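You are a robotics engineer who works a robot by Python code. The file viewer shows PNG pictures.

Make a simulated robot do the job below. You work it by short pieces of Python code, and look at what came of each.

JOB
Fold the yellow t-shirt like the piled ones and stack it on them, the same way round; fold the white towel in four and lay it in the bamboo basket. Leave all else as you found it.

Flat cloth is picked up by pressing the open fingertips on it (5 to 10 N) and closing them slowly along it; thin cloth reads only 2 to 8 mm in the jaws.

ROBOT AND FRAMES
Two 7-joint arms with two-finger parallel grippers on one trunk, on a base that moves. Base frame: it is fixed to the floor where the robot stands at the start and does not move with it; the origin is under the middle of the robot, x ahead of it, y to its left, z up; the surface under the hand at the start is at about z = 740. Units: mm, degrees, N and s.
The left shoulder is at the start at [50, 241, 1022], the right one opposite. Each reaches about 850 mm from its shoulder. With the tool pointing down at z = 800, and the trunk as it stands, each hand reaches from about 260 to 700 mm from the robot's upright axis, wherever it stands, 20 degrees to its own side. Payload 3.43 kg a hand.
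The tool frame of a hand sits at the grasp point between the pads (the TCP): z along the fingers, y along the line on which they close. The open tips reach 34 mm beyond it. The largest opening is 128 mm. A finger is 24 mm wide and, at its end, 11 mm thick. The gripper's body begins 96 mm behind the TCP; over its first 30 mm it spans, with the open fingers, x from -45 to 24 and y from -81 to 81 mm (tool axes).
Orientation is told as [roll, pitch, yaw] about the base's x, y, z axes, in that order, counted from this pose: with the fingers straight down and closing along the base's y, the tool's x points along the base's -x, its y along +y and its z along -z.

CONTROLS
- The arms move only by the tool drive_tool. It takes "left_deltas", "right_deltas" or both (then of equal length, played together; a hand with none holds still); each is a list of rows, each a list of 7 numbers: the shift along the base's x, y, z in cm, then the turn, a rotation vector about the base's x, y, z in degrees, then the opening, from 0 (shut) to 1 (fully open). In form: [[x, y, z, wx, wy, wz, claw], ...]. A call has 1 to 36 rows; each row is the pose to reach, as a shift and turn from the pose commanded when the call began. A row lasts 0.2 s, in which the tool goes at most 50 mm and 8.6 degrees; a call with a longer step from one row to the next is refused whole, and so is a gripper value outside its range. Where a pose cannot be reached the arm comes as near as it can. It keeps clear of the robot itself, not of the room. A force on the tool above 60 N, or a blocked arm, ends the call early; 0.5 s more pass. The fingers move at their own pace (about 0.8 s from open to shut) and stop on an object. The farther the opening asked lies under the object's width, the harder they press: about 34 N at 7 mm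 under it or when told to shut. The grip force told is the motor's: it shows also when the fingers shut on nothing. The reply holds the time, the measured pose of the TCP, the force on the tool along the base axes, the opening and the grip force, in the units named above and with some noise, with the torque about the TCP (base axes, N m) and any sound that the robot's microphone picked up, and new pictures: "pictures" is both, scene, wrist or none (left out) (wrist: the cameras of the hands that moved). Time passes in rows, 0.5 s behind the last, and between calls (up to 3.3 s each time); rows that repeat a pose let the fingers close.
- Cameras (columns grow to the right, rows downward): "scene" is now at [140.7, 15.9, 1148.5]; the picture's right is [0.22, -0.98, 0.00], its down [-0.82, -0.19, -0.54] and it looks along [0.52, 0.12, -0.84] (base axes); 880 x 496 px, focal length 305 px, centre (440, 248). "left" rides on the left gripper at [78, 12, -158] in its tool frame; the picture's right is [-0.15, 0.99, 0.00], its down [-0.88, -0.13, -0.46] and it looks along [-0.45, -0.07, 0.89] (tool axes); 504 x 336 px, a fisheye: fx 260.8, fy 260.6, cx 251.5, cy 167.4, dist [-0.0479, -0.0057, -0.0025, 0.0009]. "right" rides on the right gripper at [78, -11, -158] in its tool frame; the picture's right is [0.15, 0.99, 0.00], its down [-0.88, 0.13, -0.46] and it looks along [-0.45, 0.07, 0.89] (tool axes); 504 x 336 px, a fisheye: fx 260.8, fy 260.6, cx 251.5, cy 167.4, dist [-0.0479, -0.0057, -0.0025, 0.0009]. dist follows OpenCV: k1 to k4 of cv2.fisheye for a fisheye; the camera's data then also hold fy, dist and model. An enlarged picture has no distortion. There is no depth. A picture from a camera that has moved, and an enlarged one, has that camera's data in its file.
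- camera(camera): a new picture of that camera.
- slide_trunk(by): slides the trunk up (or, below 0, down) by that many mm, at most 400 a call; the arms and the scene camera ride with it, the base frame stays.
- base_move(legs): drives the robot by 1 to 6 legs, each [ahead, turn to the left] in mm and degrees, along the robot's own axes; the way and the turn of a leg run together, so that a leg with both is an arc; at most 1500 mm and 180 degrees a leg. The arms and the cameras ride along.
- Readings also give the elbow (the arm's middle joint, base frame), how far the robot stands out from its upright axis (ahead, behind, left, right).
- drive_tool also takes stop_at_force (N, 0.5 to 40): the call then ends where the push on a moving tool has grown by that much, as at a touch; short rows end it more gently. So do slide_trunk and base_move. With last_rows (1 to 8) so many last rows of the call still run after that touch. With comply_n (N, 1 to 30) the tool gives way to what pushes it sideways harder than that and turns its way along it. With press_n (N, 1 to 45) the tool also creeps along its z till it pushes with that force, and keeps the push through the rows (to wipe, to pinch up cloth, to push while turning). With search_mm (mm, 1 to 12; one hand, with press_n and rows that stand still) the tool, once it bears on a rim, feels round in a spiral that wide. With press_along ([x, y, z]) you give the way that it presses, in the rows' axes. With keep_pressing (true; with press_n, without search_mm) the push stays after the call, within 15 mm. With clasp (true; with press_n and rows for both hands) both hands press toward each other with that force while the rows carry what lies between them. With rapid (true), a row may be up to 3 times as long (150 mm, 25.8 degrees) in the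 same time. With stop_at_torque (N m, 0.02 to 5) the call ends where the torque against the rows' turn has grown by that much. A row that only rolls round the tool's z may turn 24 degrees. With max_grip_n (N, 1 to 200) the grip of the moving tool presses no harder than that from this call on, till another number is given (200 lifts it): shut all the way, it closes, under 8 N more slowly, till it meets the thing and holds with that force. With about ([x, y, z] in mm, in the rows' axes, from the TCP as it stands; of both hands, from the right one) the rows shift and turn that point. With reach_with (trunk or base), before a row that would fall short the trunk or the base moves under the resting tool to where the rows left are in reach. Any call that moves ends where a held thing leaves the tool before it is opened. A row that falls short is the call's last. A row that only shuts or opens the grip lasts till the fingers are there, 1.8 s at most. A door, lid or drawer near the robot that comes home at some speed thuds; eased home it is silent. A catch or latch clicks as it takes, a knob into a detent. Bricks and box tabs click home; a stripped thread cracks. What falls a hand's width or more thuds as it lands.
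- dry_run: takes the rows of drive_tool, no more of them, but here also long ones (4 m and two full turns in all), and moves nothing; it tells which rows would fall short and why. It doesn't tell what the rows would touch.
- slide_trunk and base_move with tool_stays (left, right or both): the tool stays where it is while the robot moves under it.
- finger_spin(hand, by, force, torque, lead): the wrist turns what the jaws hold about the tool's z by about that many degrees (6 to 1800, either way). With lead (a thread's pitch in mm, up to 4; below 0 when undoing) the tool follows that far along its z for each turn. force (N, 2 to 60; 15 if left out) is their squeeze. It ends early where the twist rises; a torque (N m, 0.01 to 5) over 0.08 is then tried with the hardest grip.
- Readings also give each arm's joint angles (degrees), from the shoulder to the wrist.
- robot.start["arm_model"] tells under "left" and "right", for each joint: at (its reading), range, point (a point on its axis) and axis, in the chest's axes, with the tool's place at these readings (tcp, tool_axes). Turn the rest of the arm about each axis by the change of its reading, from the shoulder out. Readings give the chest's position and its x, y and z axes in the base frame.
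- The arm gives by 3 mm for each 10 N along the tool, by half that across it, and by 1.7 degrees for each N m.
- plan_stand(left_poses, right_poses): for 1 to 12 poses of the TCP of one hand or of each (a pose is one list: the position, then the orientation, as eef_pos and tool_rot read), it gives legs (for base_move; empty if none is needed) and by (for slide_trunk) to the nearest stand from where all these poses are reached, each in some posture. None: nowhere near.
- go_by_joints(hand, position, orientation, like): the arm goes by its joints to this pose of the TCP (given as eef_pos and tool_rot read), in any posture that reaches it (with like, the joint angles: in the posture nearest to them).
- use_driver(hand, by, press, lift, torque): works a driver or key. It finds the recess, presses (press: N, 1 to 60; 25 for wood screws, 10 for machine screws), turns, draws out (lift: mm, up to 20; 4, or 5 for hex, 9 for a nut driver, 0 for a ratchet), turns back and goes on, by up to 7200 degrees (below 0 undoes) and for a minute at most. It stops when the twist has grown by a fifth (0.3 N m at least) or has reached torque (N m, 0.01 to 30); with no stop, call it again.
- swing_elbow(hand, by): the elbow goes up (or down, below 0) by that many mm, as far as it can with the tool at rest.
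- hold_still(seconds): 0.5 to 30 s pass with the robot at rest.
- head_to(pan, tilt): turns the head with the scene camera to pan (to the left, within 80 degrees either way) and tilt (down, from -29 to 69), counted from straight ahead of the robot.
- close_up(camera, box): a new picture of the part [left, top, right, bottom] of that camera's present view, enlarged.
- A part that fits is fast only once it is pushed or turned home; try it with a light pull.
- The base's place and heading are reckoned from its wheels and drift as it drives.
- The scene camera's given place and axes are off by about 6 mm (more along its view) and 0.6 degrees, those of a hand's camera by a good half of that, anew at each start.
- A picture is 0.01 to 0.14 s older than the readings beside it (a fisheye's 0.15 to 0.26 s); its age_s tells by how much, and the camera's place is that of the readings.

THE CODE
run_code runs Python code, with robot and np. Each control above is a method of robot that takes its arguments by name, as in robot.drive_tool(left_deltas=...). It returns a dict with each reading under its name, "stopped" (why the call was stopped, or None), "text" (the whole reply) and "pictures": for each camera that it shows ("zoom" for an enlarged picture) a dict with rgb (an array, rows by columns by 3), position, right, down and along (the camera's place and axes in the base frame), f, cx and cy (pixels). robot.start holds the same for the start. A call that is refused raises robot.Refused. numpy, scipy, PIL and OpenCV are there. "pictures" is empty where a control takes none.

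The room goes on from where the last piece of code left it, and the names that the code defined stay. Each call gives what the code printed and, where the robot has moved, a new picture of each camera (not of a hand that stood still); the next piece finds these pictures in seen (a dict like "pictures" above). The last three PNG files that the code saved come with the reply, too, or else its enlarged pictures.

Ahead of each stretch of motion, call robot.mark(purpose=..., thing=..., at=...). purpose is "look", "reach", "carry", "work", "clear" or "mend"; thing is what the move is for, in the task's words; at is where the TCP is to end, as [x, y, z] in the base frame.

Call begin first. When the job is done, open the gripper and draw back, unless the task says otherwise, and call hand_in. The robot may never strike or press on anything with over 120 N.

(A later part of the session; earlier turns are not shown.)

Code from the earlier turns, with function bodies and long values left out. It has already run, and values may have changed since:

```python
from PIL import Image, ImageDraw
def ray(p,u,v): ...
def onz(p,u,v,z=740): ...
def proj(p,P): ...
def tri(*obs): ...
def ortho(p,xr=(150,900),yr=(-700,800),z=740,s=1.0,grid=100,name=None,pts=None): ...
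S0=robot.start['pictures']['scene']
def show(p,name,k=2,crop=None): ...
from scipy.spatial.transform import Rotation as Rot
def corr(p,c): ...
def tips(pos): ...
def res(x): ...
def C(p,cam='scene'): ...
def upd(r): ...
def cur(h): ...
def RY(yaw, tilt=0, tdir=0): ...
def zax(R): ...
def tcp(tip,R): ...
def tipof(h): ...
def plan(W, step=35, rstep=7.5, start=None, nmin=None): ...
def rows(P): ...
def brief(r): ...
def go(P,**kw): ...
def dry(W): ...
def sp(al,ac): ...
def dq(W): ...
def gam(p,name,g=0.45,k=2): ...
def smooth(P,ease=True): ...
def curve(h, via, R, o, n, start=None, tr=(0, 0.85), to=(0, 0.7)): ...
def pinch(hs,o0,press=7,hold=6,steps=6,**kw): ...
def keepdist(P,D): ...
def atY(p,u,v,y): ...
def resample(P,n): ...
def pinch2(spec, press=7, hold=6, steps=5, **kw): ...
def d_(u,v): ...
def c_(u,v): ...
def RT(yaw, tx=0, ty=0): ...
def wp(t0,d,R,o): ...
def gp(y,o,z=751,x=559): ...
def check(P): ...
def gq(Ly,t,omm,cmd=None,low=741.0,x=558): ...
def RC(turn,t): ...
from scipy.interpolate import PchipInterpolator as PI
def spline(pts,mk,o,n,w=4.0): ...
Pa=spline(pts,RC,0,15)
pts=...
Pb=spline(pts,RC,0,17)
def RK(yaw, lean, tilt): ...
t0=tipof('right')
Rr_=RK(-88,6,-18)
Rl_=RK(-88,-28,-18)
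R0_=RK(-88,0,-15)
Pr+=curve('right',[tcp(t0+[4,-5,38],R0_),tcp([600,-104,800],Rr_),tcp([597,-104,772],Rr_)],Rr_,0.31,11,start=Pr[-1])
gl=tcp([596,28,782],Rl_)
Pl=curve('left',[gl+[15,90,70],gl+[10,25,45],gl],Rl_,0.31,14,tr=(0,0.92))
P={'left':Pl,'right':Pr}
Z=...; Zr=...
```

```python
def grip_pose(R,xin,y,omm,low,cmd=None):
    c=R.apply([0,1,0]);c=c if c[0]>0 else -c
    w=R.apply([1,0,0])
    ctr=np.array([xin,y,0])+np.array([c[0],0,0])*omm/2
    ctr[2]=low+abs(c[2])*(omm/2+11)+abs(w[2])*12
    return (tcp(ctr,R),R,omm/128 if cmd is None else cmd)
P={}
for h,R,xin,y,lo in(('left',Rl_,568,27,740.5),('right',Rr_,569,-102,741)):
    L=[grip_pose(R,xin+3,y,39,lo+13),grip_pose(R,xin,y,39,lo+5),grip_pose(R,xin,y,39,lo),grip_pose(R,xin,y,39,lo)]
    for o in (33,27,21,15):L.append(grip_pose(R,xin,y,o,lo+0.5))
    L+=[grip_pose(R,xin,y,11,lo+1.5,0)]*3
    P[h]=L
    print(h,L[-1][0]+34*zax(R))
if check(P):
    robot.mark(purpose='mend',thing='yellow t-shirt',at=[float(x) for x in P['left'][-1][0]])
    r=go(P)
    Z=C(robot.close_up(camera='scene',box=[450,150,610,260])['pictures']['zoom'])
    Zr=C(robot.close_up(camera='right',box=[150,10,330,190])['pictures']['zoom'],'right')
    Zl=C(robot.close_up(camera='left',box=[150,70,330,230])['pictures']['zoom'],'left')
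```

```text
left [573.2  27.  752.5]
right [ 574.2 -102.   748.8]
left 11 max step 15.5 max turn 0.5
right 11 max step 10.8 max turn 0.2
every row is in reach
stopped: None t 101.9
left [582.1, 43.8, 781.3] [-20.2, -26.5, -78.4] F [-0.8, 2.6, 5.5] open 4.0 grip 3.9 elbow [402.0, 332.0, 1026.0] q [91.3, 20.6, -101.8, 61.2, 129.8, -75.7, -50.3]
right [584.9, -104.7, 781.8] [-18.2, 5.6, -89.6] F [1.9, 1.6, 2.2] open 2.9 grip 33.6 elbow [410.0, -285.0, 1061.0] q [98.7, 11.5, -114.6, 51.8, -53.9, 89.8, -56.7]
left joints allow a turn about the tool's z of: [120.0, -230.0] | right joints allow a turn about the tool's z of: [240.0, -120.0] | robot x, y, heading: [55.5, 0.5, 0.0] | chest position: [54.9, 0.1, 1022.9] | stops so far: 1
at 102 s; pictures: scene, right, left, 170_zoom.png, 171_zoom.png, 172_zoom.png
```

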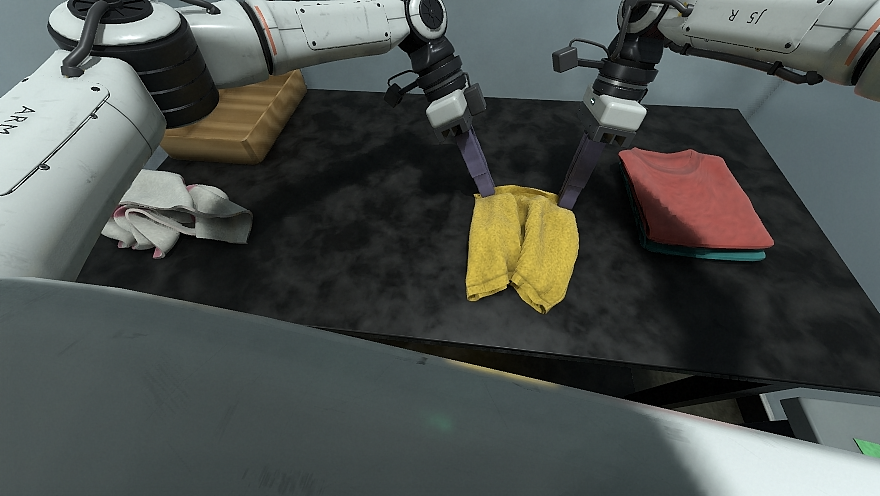

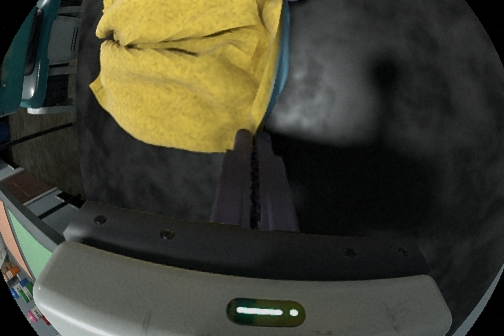

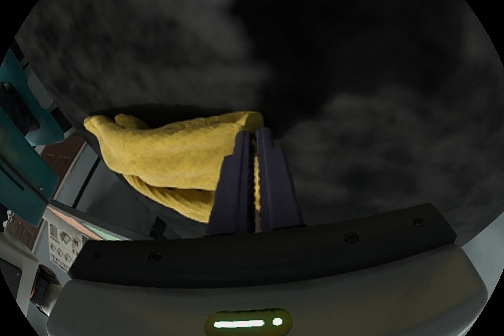

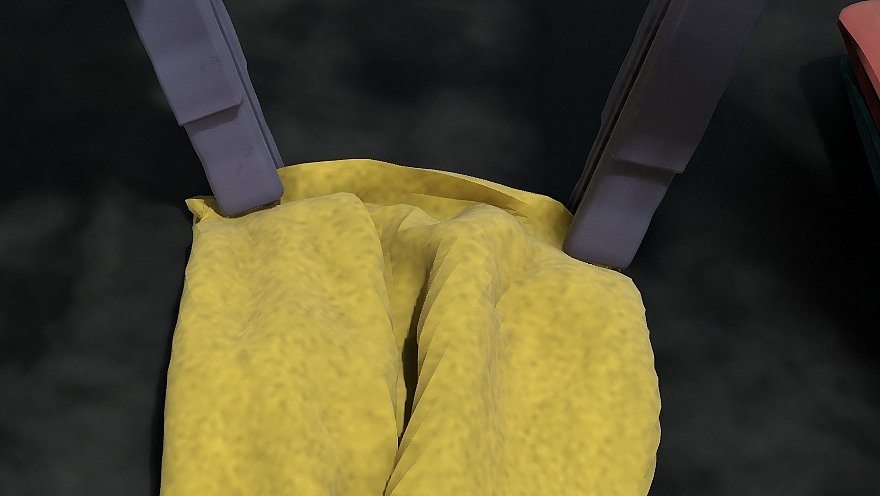

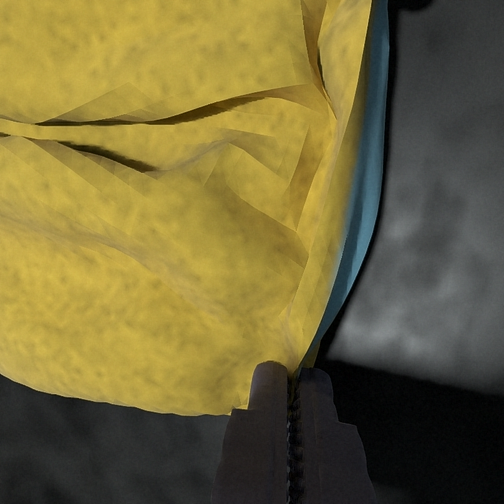

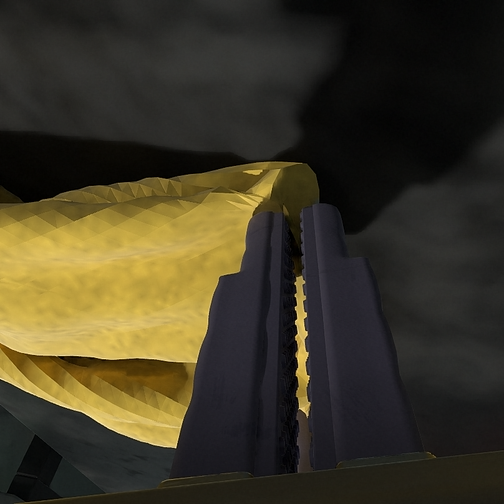

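```python
tl=tipof('left');tr_=tipof('right');print(tl,tr_,np.linalg.norm(tl-tr_))
def two(keys,n,o=0,w=4.0,ease=True):
    # keys: (x,y,z of the middle, heading, spacing, tilt, lean left hand, lean right hand, dz)
    A=np.array(keys,float)
    dd=np.maximum(np.linalg.norm(np.diff(A[:,:3],axis=0),axis=1),w*np.abs(np.diff(A[:,[3,5,6,7]],axis=0)).max(1));s=np.r_[0,np.cumsum(np.maximum(dd,1))];f=PI(s,A)
    P={'left':[],'right':[]}
    for k in range(1,n+1):
        t=k/n;e=0.55*t+0.45*(3*t*t-2*t**3) if ease else t;x,y,z,hd,D,tilt,ll,lr,dz=f(e*s[-1])
        u=np.array([-np.sin(np.radians(hd)),np.cos(np.radians(hd)),0])
        for h,sg,ln in(('left',1,ll),('right',-1,lr)):
            R=RK(hd-90,ln,tilt);P[h].append((tcp(np.array([x,y,z])+sg*u*D/2+[0,0,sg*dz/2],R),R,o))
    return P
m=(tl+tr_)/2
K1=[(*m,0.8,129,-18,-28,6,3.5),(m[0]-4,m[1],790,1,134,-16,-28,6,3),(m[0]-22,m[1]-2,860,1.5,137,-10,-28,6,2),(m[0]-35,m[1]-10,940,2,137,-2,-29,5,0),(m[0]-20,m[1]-45,1005,3,137,8,-32,4,0),(625,-165,1022,6,137,20,-39,2,0),(700,-245,1020,8,137,31,-45,0,0),(742,-272,1014,8.5,137,36,-48,0,0)]
K2=[K1[-1],(742,-272,975,8.5,137,38,-48,0,0),(700,-279,930,8.5,137,41,-48,0,0),(620,-291,860,8.5,137,46,-48,0,0),(540,-303,788,8.5,137,50,-48,0,0)]
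P1=two(K1,24);P2=two(K2,12)
print(dq({h:P1[h]+P2[h] for h in P1}))
```

```text
[573.5  27.5 752.7] [ 574.3 -101.6  749.7] 129.15426830520664
every row is in reach
at 102 s; pictures: scene
```

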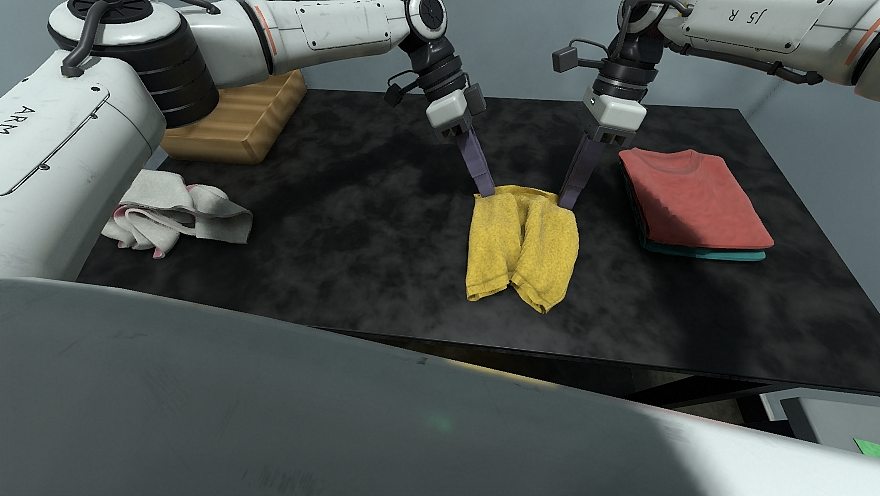

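```python
for LN in (-34,-38,-42,-48):
    K1=[(*m,0.8,129,-18,-28,6,3.5),(m[0]-4,m[1],790,1,134,-16,-28,6,3),(m[0]-22,m[1]-2,860,1.5,137,-10,-28,6,2),(m[0]-35,m[1]-10,940,2,137,-2,-28,5,0),(m[0]-20,m[1]-45,1005,3,137,8,-29,4,0),(625,-165,1022,6,137,20,(LN-28)/2,2,0),(700,-245,1020,8,137,31,LN+2,0,0),(742,-272,1014,8.5,137,36,LN,0,0)]
    K2=[K1[-1],(752,-270,975,8.5,137,38,LN,0,0),(700,-279,930,8.5,137,41,LN,0,0),(620,-291,860,8.5,137,46,LN,0,0),(535,-303,788,8.5,137,50,LN,0,0),(500,-308,800,8.5,137,50,LN,0,0)]
    P1=two(K1,24);P2=two(K2,12)
    t=dq({h:P1[h]+P2[h] for h in P1});print(LN,t[:200])
    if t.startswith('every'):break
if check(P1):
    robot.mark(purpose='carry',thing='yellow t-shirt',at=[float(x) for x in P1['right'][-1][0]])
    r=go(P1)
    Z=C(robot.close_up(camera='scene',box=[560,0,860,200])['pictures']['zoom'])
```

```text
-34 every row is in reach
left 24 max step 30.3 max turn 3.8
right 24 max step 30.5 max turn 3.8
every row is in reach
stopped: None t 107.3
left [712.3, -188.5, 1035.7] [40.9, -26.4, -103.0] F [-2.0, 0.1, 3.7] open 2.3 grip 34.1 elbow [374.9, 134.0, 1132.0] q [112.8, -16.5, -98.5, 32.2, 106.0, -53.9, -41.6]
right [732.0, -343.1, 1041.0] [36.2, 0.1, -81.7] F [1.0, 2.0, 1.2] open 2.9 grip 33.8 elbow [313.0, -433.0, 1150.0] q [123.2, 41.6, -109.8, 60.9, -75.9, 68.8, -80.4]
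left joints allow a turn about the tool's z of: [130.0, 0.0] | right joints allow a turn about the tool's z of: [260.0, -90.0] | robot x, y, heading: [55.5, 0.5, 0.0] | chest position: [54.9, 0.1, 1021.9] | stops so far: 1
at 107 s; pictures: scene, right, left, 179_zoom.png
```

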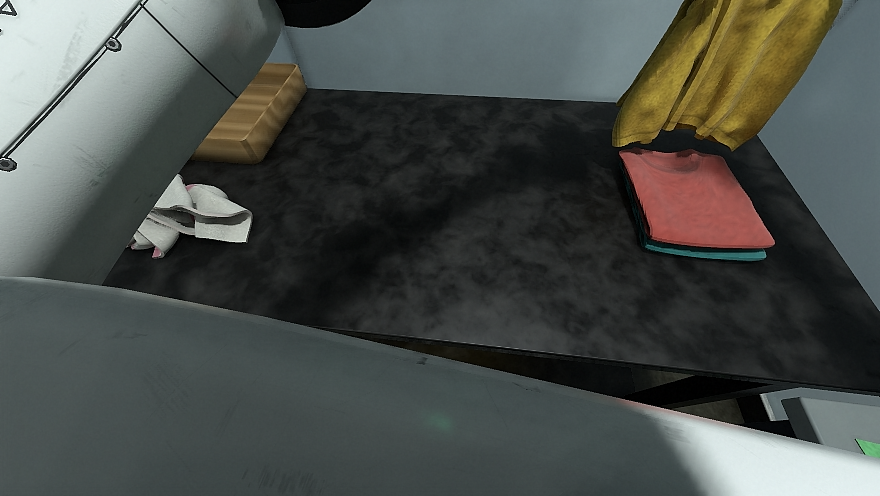

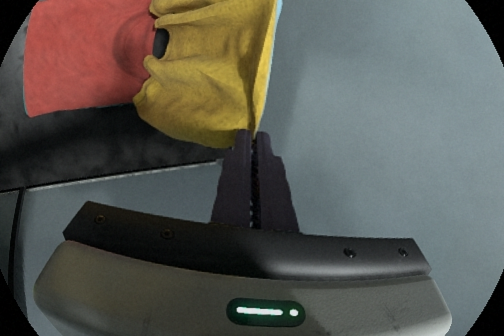

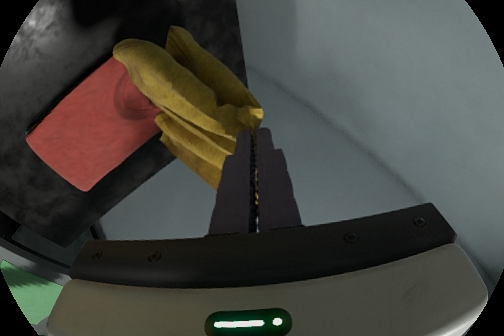

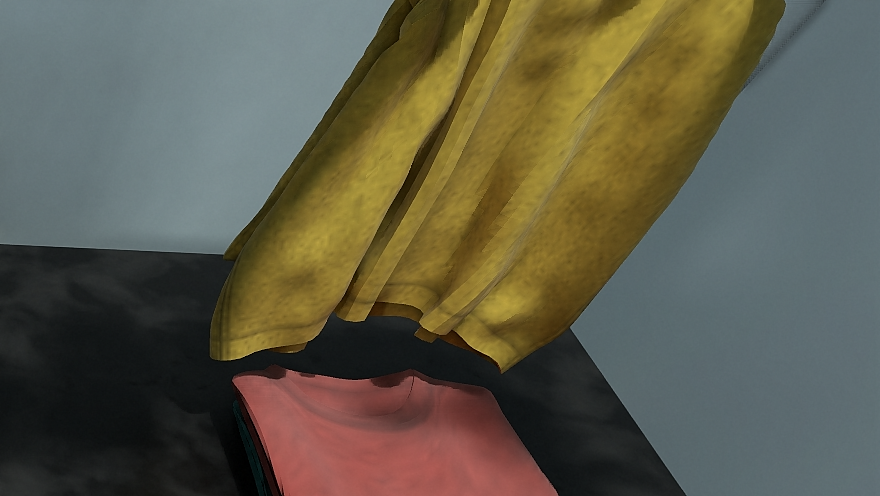

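```python
Zl=C(robot.close_up(camera='left',box=[95,10,285,200])['pictures']['zoom'],'left')
Zr=C(robot.close_up(camera='right',box=[110,0,300,170])['pictures']['zoom'],'right')
show(Zl,'a.png',2);show(Zr,'b.png',2)
```

```text
at 109 s; pictures: a.png, b.png
```

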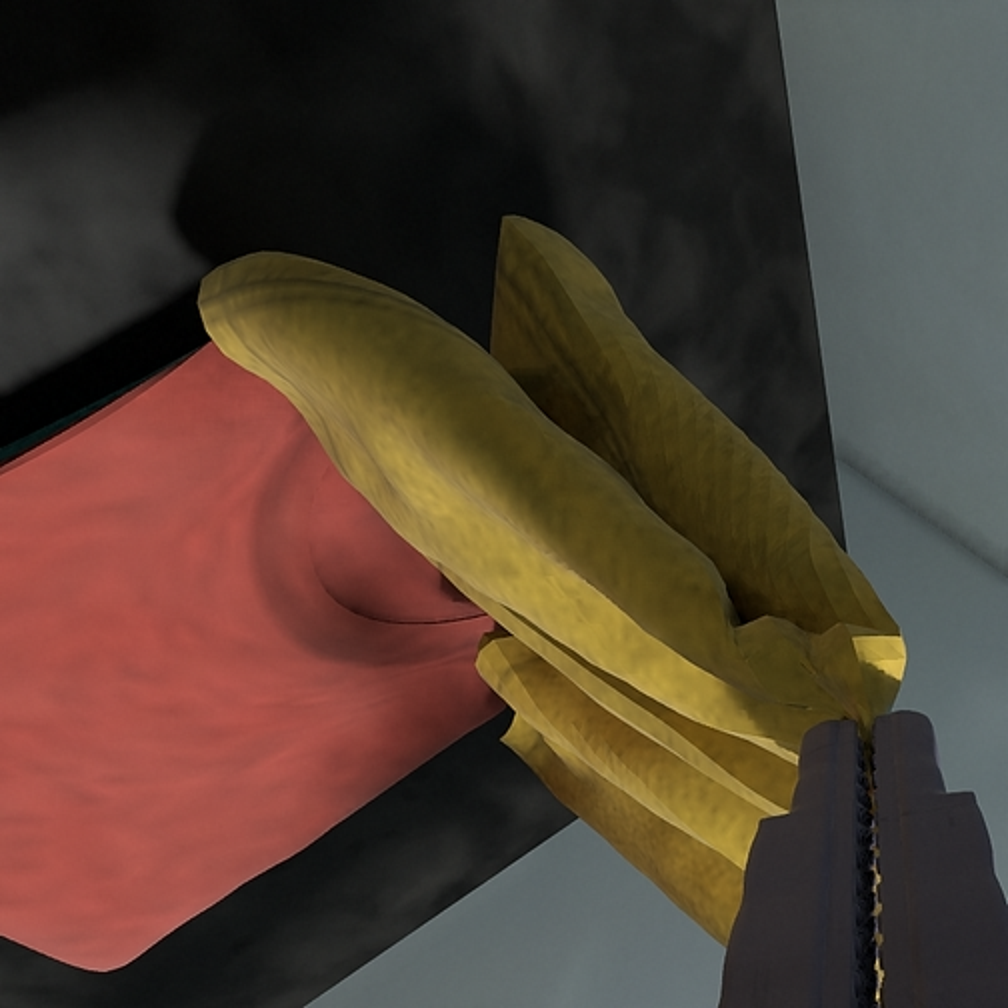

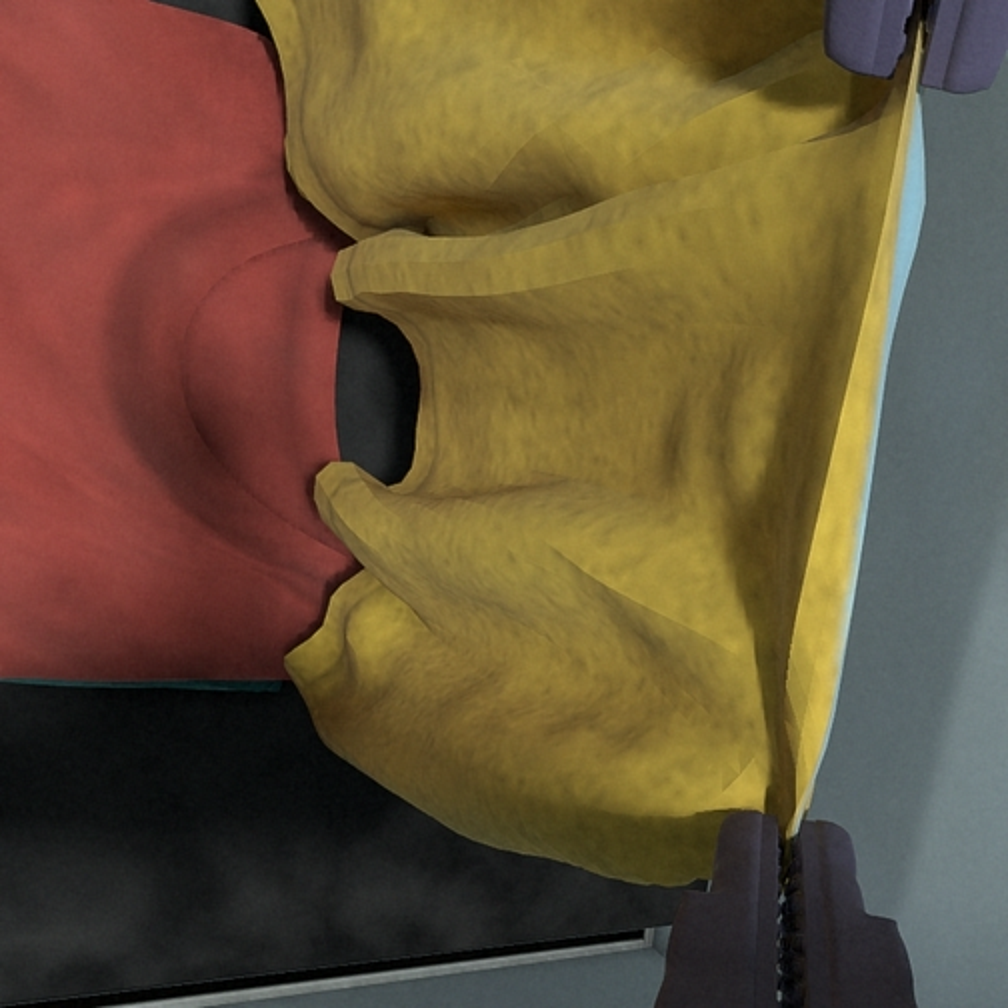

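```python
print('R hem',tri((Z,503,374),(Zr,284/2,660/2),(Zl,500/2,740/2)))
print('wave R',tri((Z,425,328),(Zr,316/2,480/2)))
print('wave L',tri((Z,345,320),(Zr,335/2,275/2)))
print('L hem',tri((Z,213,358),(Zl,200/2,295/2)))
print('L shoulder',tri((Z,224,259),(Zl,505/2,216/2)))
print(tipof('left'),tipof('right'))
```

```text
R hem (array([ 706.6, -357.3,  798.5]), [2.7, 1.9, 3.4])
wave R (array([ 708.9, -295.5,  820. ]), [3.1, 3.1])
wave L (array([ 708.3, -243.8,  820.1]), [1.8, 1.8])
L hem (array([ 686. , -169.6,  796.7]), [4.0, 4.0])
L shoulder (array([ 762.4, -167.4,  823.5]), [0.6, 0.6])
[ 731.4 -204.6 1012.7] [ 751.9 -340.2 1013.6]
at 109 s; pictures: none, as the robot has not moved
```

```python
def ya(x): return -291+(x-623)*0.149
K2=[(742,-272,1014,8.5,137,36,-34,0,0)]+[(x,ya(x),z,8.5,137,t,-34,0,0) for x,z,t in[(775,1003,44),(790,979,48),(778,964,48),(745,950,48),(705,928,48),(665,900,48),(625,868,48),(590,838,49),(560,812,50),(538,796,50),(526,790,50)]]
P2=two(K2,25,w=2)
if check(P2):
    robot.mark(purpose='carry',thing='yellow t-shirt',at=[float(x) for x in P2['right'][-1][0]])
    r=go(P2)
    Z=C(robot.close_up(camera='scene',box=[590,110,810,280])['pictures']['zoom'])
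```

```text
left 25 max step 19.3 max turn 2.7
right 25 max step 19.3 max turn 2.6
every row is in reach
stopped: None t 114.7
left [492.4, -221.6, 810.5] [55.9, -21.3, -109.1] F [0.0, 3.1, 6.6] open 2.3 grip 34.0 elbow [397.0, 146.0, 1069.0] q [100.7, -14.5, -113.5, 99.4, 31.3, -65.9, 43.6]
right [510.5, -376.9, 812.5] [49.8, 0.0, -81.2] F [3.2, -0.2, 3.4] open 2.9 grip 34.1 elbow [70.0, -548.0, 995.0] q [113.7, 101.1, -124.0, 131.7, -128.3, 41.1, -52.5]
left joints allow a turn about the tool's z of: [10.0, -200.0] | right joints allow a turn about the tool's z of: [230.0, -120.0] | robot x, y, heading: [55.5, 0.5, 0.0] | chest position: [54.9, 0.3, 1022.1] | stops so far: 1
at 115 s; pictures: scene, right, left, 185_zoom.png
```

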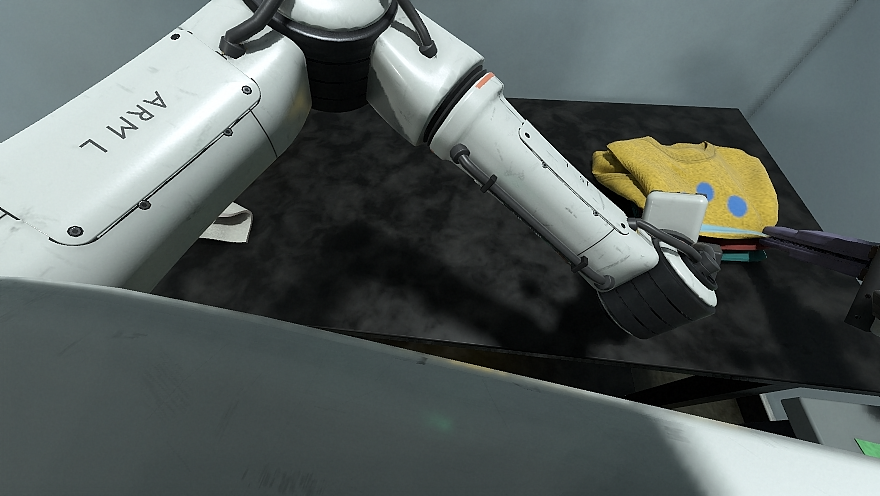

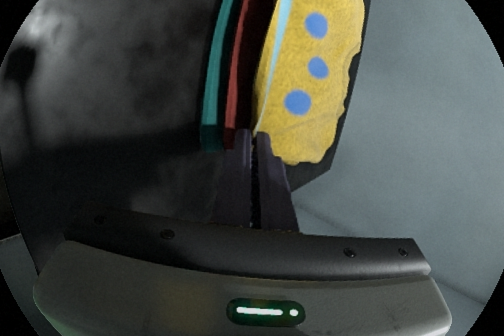

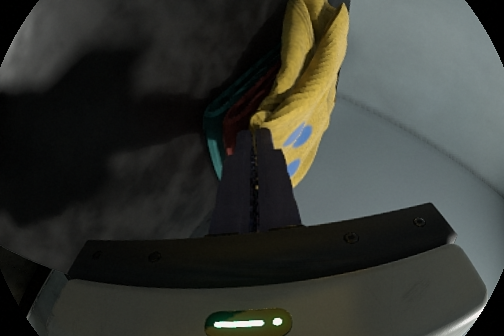

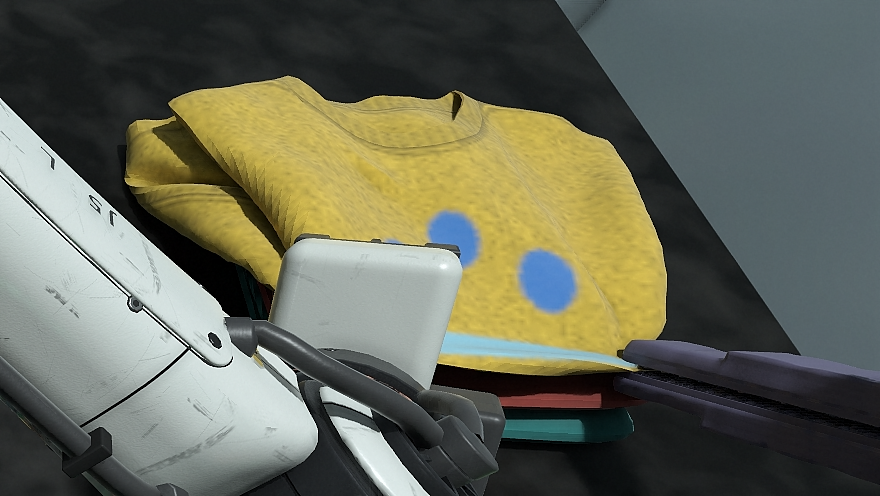

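```python
pile=[(512,-224),(535,-396),(722,-371),(737,-322),(724,-225),(697,-192)]
ortho(Z,name='o1.png',z=790,xr=(450,800),yr=(-460,-100),s=2.5,grid=50,pts=pile)
Zl=C(robot.close_up(camera='left',box=[190,0,370,190])['pictures']['zoom'],'left')
Zr=C(robot.close_up(camera='right',box=[190,0,380,180])['pictures']['zoom'],'right')
show(Zl,'a.png',2);show(Zr,'b.png',2)
```

```text
at 115 s; pictures: o1.png, a.png, b.png
```

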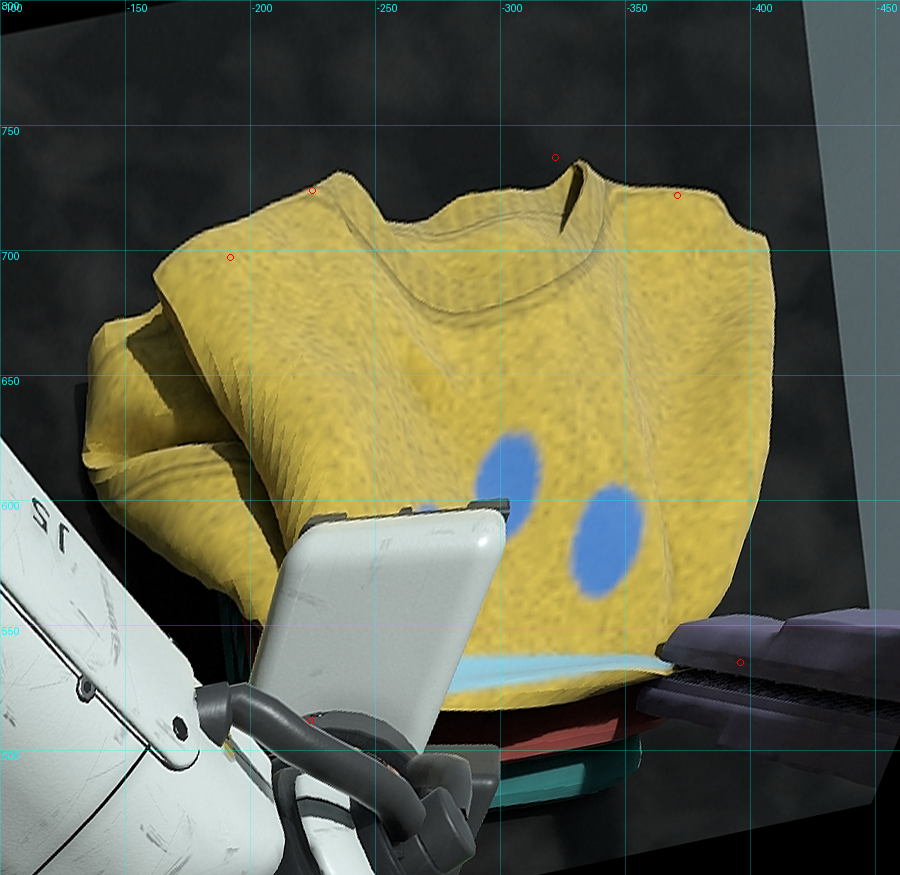

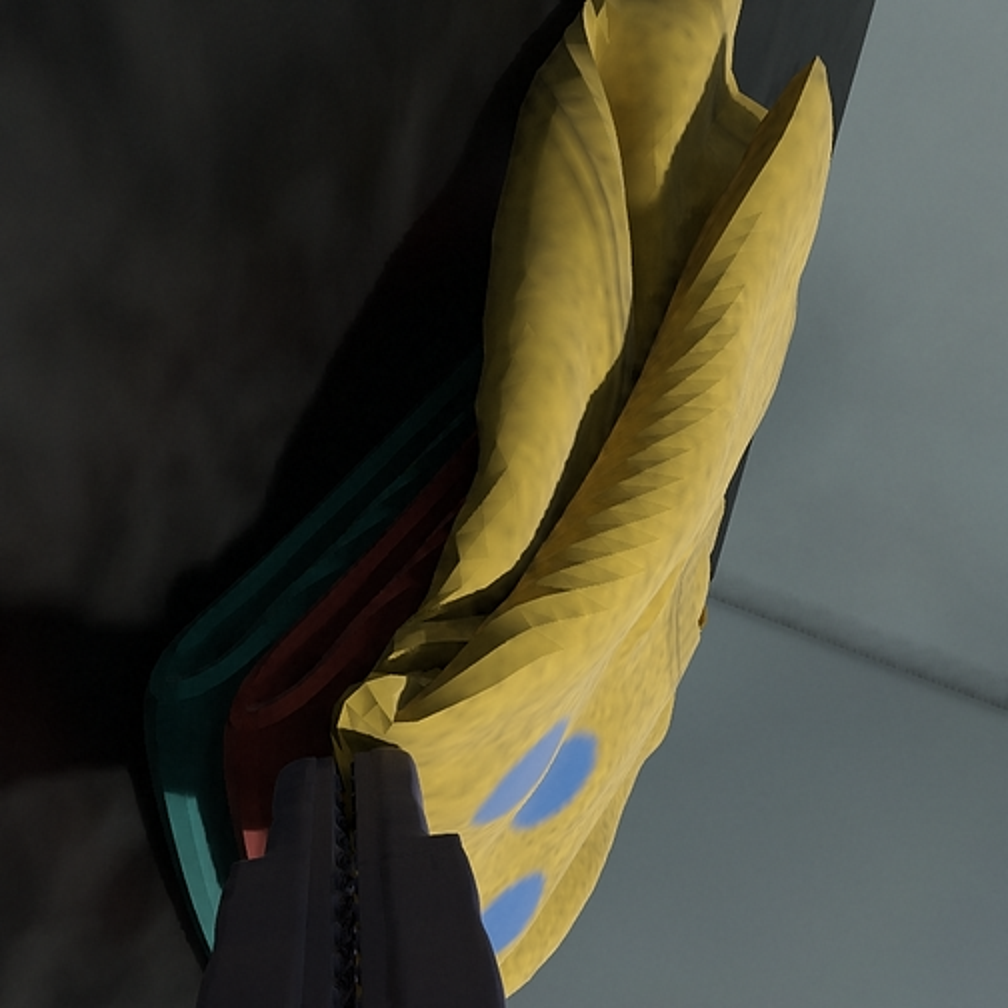

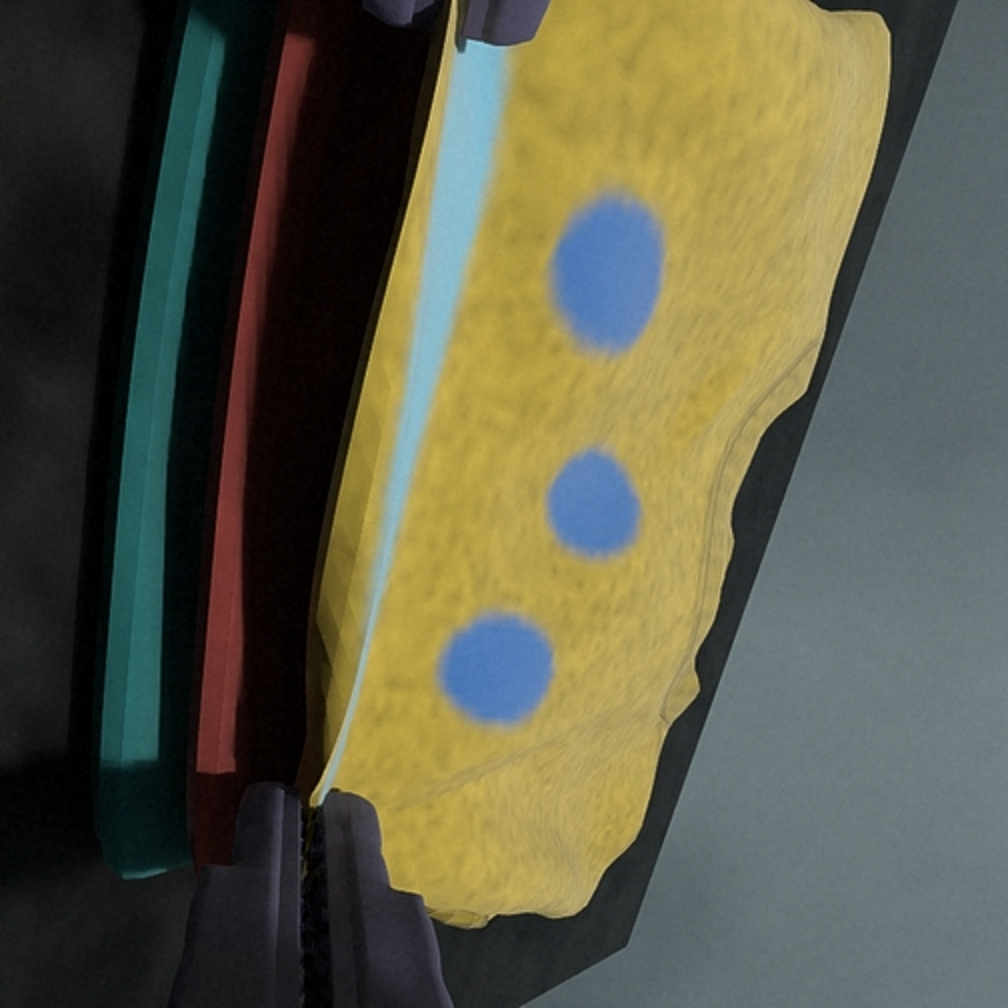

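```python
print('dot R',tri((Z,547,280),(Zr,497/2,668/2)))
print('dot M',tri((Z,452,238),(Zr,594/2,502/2)))
print('collar R',tri((Z,456,92),(Zr,699/2,685/2)))
print('shoulder L',tri((Z,168,103),(Zl,818/2,57/2)))
print('hem L corner',tri((Z,126,183),(Zl,588/2,20/2)))
print('shoulder R',tri((Z,608,139),(Zr,580/2,912/2)))
```

```text
dot R (array([ 571.9, -331.5,  801.7]), [0.5, 0.5])
dot M (array([ 595.7, -294.2,  799.7]), [0.8, 0.8])
collar R (array([ 727.7, -327.5,  794.4]), [0.0, 0.0])
shoulder L (array([ 687.7, -161.5,  791.8]), [1.2, 1.2])
hem L corner (array([ 658.4, -152.4,  752.2]), [2.4, 2.4])
shoulder R (array([ 707.6, -408. ,  789.5]), [0.5, 0.5])
at 115 s; pictures: none, as the robot has not moved
```

```python
tl=tipof('left');tr_=tipof('right');m=(tl+tr_)/2;print(m)
for xn,tb in((300,-20),(280,-25),(265,-30),(250,-30)):
    KA=[(*m,8.5,137,50,-34,0,0),(m[0]+25,m[1]+4,850,8.5,137,42,-34,0,0),(m[0]+55,m[1]+10,940,8.5,137,32,-34,0,0),(m[0]+45,m[1]+45,1015,8,137,22,-32,3,0),(480,-120,1025,6,137,4,-28,8,0),(350,-10,1010,4,137,-14,-26,12,0),(xn,5,995,4,137,tb,-26,14,0),(xn,5,930,4,137,tb,-26,14,0),(400,12,860,4,137,-20,-26,14,0),(535,21,762,4,137,-18,-26,14,0)]
    print(xn,tb,dq(two(KA,36))[:420])
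```

```text
[ 526.5 -305.1  791.6]
300 -20 every row is in reach
280 -25 every row is in reach
265 -30 every row is in reach
250 -30 every row is in reach
at 115 s; pictures: scene
```

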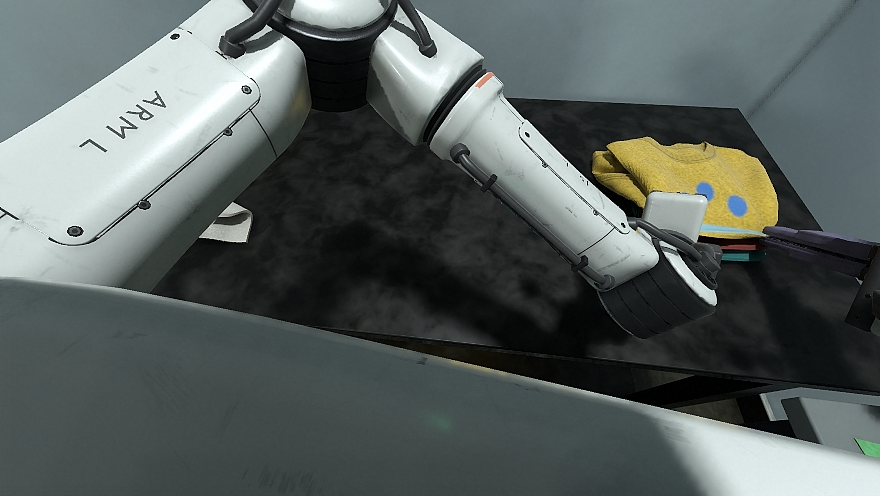

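```python
KA=[(*m,8.5,137,50,-34,0,0),(m[0]+25,m[1]+4,850,8.5,137,42,-34,0,0),(m[0]+55,m[1]+10,940,8.5,137,32,-34,0,0),(m[0]+45,m[1]+45,1015,8,137,22,-32,3,0),(480,-120,1025,6,137,4,-28,8,0),(350,-15,1010,5,137,-16,-26,12,0),(272,0,995,5,137,-28,-26,14,0)]
P=two(KA,27)
if check(P):
    robot.mark(purpose='mend',thing='yellow t-shirt',at=[float(x) for x in P['right'][-1][0]])
    r=go(P)
```

```text
left 27 max step 33.8 max turn 3.6
right 27 max step 33.7 max turn 3.7
every row is in reach
stopped: None t 120.8
left [278.6, 83.8, 1020.2] [-31.2, -22.7, -71.9] F [-0.8, 1.4, 0.8] open 2.1 grip 34.7 elbow [309.0, 466.0, 1090.0] q [106.5, 49.8, -69.0, 123.0, 146.5, -84.5, 6.3]
right [293.8, -74.8, 1023.6] [-28.5, 12.0, -91.9] F [1.3, 2.4, 0.6] open 2.7 grip 34.3 elbow [311.0, -404.0, 1188.0] q [129.3, 35.4, -95.9, 110.2, -23.8, 90.6, -14.9]
left joints allow a turn about the tool's z of: [210.0, -190.0] | right joints allow a turn about the tool's z of: [230.0, -190.0] | robot x, y, heading: [55.5, 0.5, 0.0] | chest position: [55.0, 0.1, 1022.4] | stops so far: 1
at 121 s; pictures: scene, right, left
```

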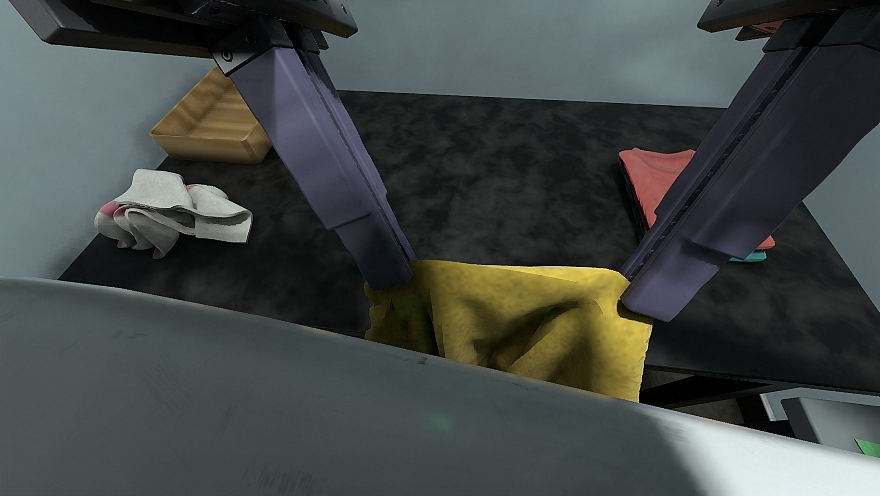

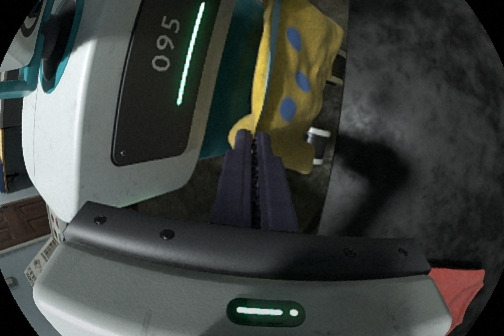

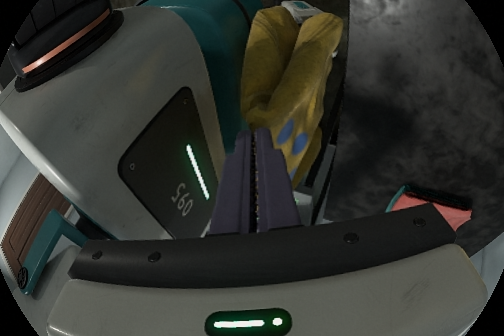

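```python
def yb(x): return (x-272)*0.087
KB=[KA[-1]]+[(x,yb(x),z,5,137,t,-26,l,0) for x,z,t,l in[(270,955,-28,14),(275,922,-28,14),(305,903,-27,15),(350,885,-25,16),(400,860,-23,17),(450,828,-21,18),(495,793,-20,19),(520,771,-20,20),(530,762,-20,20)]]
P=two(KB,19,w=2)
if check(P):
    robot.mark(purpose='mend',thing='yellow t-shirt',at=[float(x) for x in P['right'][-1][0]])
    r=go(P)
    Z=C(robot.close_up(camera='scene',box=[380,180,620,370])['pictures']['zoom'])
    ortho(Z,name='o1.png',z=755,xr=(270,620),yr=(-170,200),s=2.5,grid=50)
    Image.fromarray(Z['rgb']).save('a.png')
```

```text
left 19 max step 23.9 max turn 1.0
right 19 max step 23.9 max turn 1.1
every row is in reach
stopped: None t 128.5
left [533.2, 106.5, 790.0] [-22.4, -24.4, -75.8] F [-0.5, 0.9, 1.2] open 2.1 grip 34.8 elbow [366.0, 407.0, 991.0] q [82.8, 35.8, -84.8, 79.3, 116.2, -83.3, -39.5]
right [548.1, -56.9, 791.6] [-21.5, 19.1, -91.8] F [1.1, 2.5, 2.9] open 2.7 grip 34.1 elbow [404.0, -320.0, 1052.0] q [96.7, 18.3, -107.6, 63.8, -48.6, 82.8, -53.2]
left joints allow a turn about the tool's z of: [130.0, -230.0] | right joints allow a turn about the tool's z of: [240.0, -120.0] | robot x, y, heading: [55.5, 0.5, 0.0] | chest position: [54.9, 0.0, 1022.3] | stops so far: 1
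at 129 s; pictures: scene, right, left, o1.png, a.png
```

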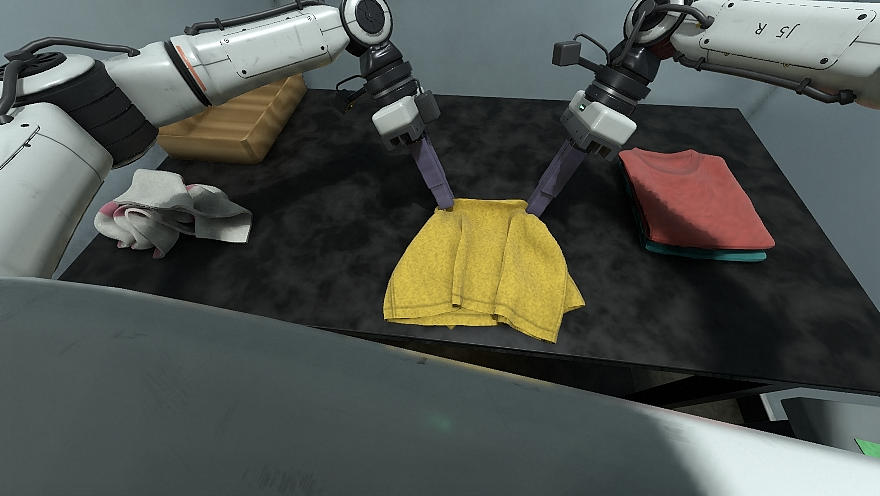

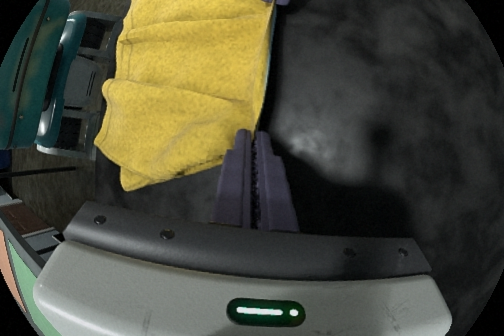

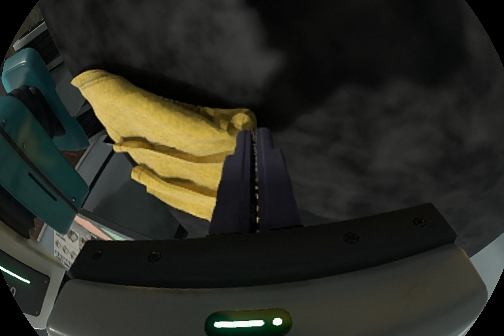

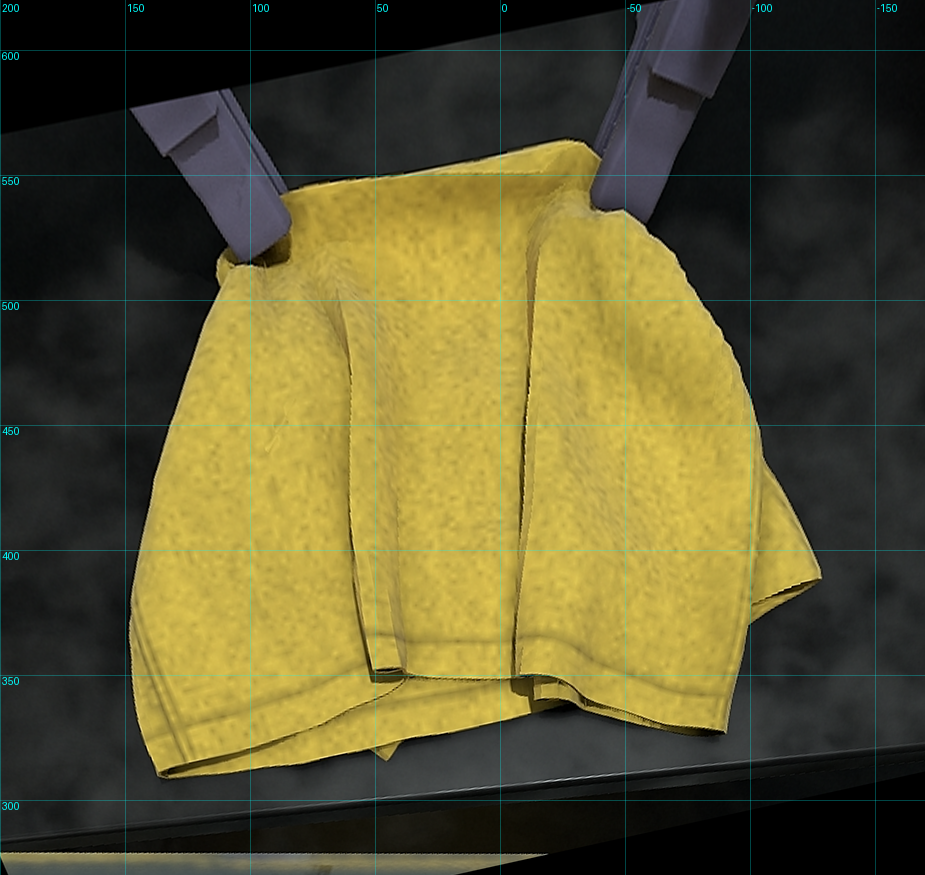

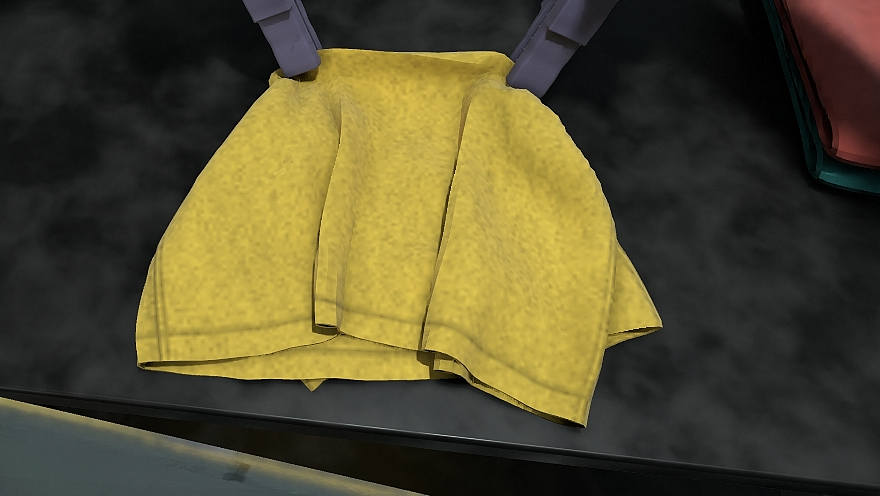

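```python
Sx=C(S0)
# far right room corner: a vertical line seen in the first scene picture
def vline(p,a,b):
    o,d1=ray(p,*a);_,d2=ray(p,*b);return o[:2],d1[:2]/np.linalg.norm(d1[:2]),d2[:2]/np.linalg.norm(d2[:2])
o,d1,d2=vline(Sx,(1490/2,213/2),(1676/2,3/2));print(o,d1,d2,[o+d1*(x-o[0])/d1[0] for x in (960,1000,1050)])
S1=C(seen['scene']);o,d1,d2=vline(S1,(300,62),(280,3));print(o,d1,d2,[o+d1*(x-o[0])/d1[0] for x in (820,860,900)])
def RS(h,hd,phi,eps,cam):
    # side grip: tool comes from its own side, cloth turned by phi about the cross axis, wrist eps out of the cloth's plane
    Rc=Rot.from_euler('z',hd,degrees=True)*Rot.from_euler('y',phi,degrees=True)
    es,u,n=Rc.apply([1,0,0]),Rc.apply([0,1,0]),Rc.apply([0,0,1]);sg=1 if h=='left' else -1
    z=-sg*u*np.cos(np.radians(eps))-n*np.sin(np.radians(eps));x=cam*es;y=np.cross(z,x)
    return Rot.from_matrix(np.stack([x,y,z],1)@np.diag([-1,1,-1]))
def side(keys,n,cams,o=0,w=3.0):
    A=np.array(keys,float) # x,y,z,hd,D,phiL,epsL,phiR,epsR
    dd=np.maximum(np.linalg.norm(np.diff(A[:,:3],axis=0),axis=1),w*np.linalg.norm(np.diff(A[:,[7,8]],axis=0),axis=1));s=np.r_[0,np.cumsum(np.maximum(dd,1))];f=PI(s,A)
    P={'left':[],'right':[]}
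    for k in range(1,n+1):
        t=k/n;e=0.7*t+0.3*(3*t*t-2*t**3);x,y,z,hd,D,pl_,el,pr_,er=f(e*s[-1])
        u=np.array([-np.sin(np.radians(hd)),np.cos(np.radians(hd)),0])
        for h,sg,ph,ep in(('left',1,pl_,el),('right',-1,pr_,er)):
            R=RS(h,hd,ph,ep,cams[h]);P[h].append((tcp(np.array([x,y,z])+sg*u*D/2,R),R,o))
    return P
KE=[(292,0,745,6,130,0,42,0,42),(310,2,800,6,130,25,38,25,38),(370,5,900,6,130,60,20,60,15),(430,-20,975,6,130,90,0,95,-15),(470,-170,1010,7,130,100,-20,115,-45),(490,-310,995,8.5,130,105,-30,122,-60),(570,-299,910,8.5,130,130,-38,140,-60),(700,-280,795,8.5,130,165,-45,168,-58)]
for cams in({'left':1,'right':1},{'left':1,'right':-1},{'left':-1,'right':-1}):
    PE=side(KE,28,cams)
    pre={}
    for h in PE:
        R=RS(h,6,0,42,cams[h]);sg=1 if h=='left' else -1
        pre[h]=[(cur(h)[0]+[0,sg*40,80],cur(h)[1],.4),(tcp([400,sg*130,830],R),R,.4),(tcp([292-sg*7,sg*100,760],R),R,.4),(tcp([292-sg*7,sg*65,745],R),R,.4)]
    print(cams,dq({h:pre[h]+PE[h] for h in PE}))
```

```text
[135.8  23.2] [ 0.8 -0.6] [ 0.8 -0.6] [array([ 960. , -534.9]), array([1000., -562.]), array([1050. , -595.8])]
[190.7  23.3] [0.8 0.6] [0.8 0.6] [array([820. , 492.3]), array([860. , 522.1]), array([900. , 551.9])]
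{'left': 1, 'right': 1} left hand would fall short: row 3, 4, 5, 6 (row 3: joint 4 at its end (1 is at the shoulder); short by 59.0 mm and 0.0 degrees; no clear posture reaches the last pose from here; it does with the base 200.0 mm ahead and 0.0 to the left; it does with the tool turned by [-22.0, -19.0, 9.0] degrees about the base axes; with reach_with the robot looks for a place from which the rows are in reach)
right hand would fall short: row 16, 17, 18, 19, 20, 21, 22, 23, 24, 25, 26, 27, 28, 29, 30, 31, 32 (row 16: joint 7 at its end (1 is at the shoulder); short by 2.0 mm and 27.0 degrees; no clear posture reaches the last pose from here; it does with the base 100.0 mm ahead and 0.0 to the left; it does with the tool turned by [7.0, -25.0, -16.0] degrees about the base axes; with reach_with the robot looks for a place from which the rows are in reach)
{'left': 1, 'right': -1} left hand would fall short: row 3, 4, 5, 6 (row 3: joint 4 at its end (1 is at the shoulder); short by 59.0 mm and 0.0 degrees; no clear posture reaches the last pose from here; it does with the base 200.0 mm ahead and 0.0 to the left; it does with the tool turned by [-22.0, -19.0, 9.0] degrees about the base axes; with reach_with the robot looks for a place from which the rows are in reach)
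right hand would fall short: row 32 (row 32: the arm is stretched; short by 17.0 mm and 3.0 degrees; no clear posture reaches the last pose from here; it does with the base 100.0 mm ahead and 0.0 to the left; it does with the tool turned by [7.0, -25.0, -16.0] degrees about the base axes; with reach_with the robot looks for a place from which the rows are in reach)
{'left': -1, 'right': -1} left hand would fall short: row 3, 4, 5, 6 (row 3: joint 4 at its end (1 is at the shoulder); short by 59.0 mm and 0.0 degrees; no clear posture reaches the last pose from here; it does with the base 200.0 mm ahead and 0.0 to the left; it does with the tool turned by [-22.0, -18.0, 9.0] degrees about the base axes; with reach_with the robot looks for a place from which the rows are in reach)
right hand would fall short: row 32 (row 32: the arm is stretched; short by 17.0 mm and 3.0 degrees; no clear posture reaches the last pose from here; it does with the base 100.0 mm ahead and 0.0 to the left; it does with the tool turned by [7.0, -25.0, -16.0] degrees about the base axes; with reach_with the robot looks for a place from which the rows are in reach)
at 129 s; pictures: scene
```

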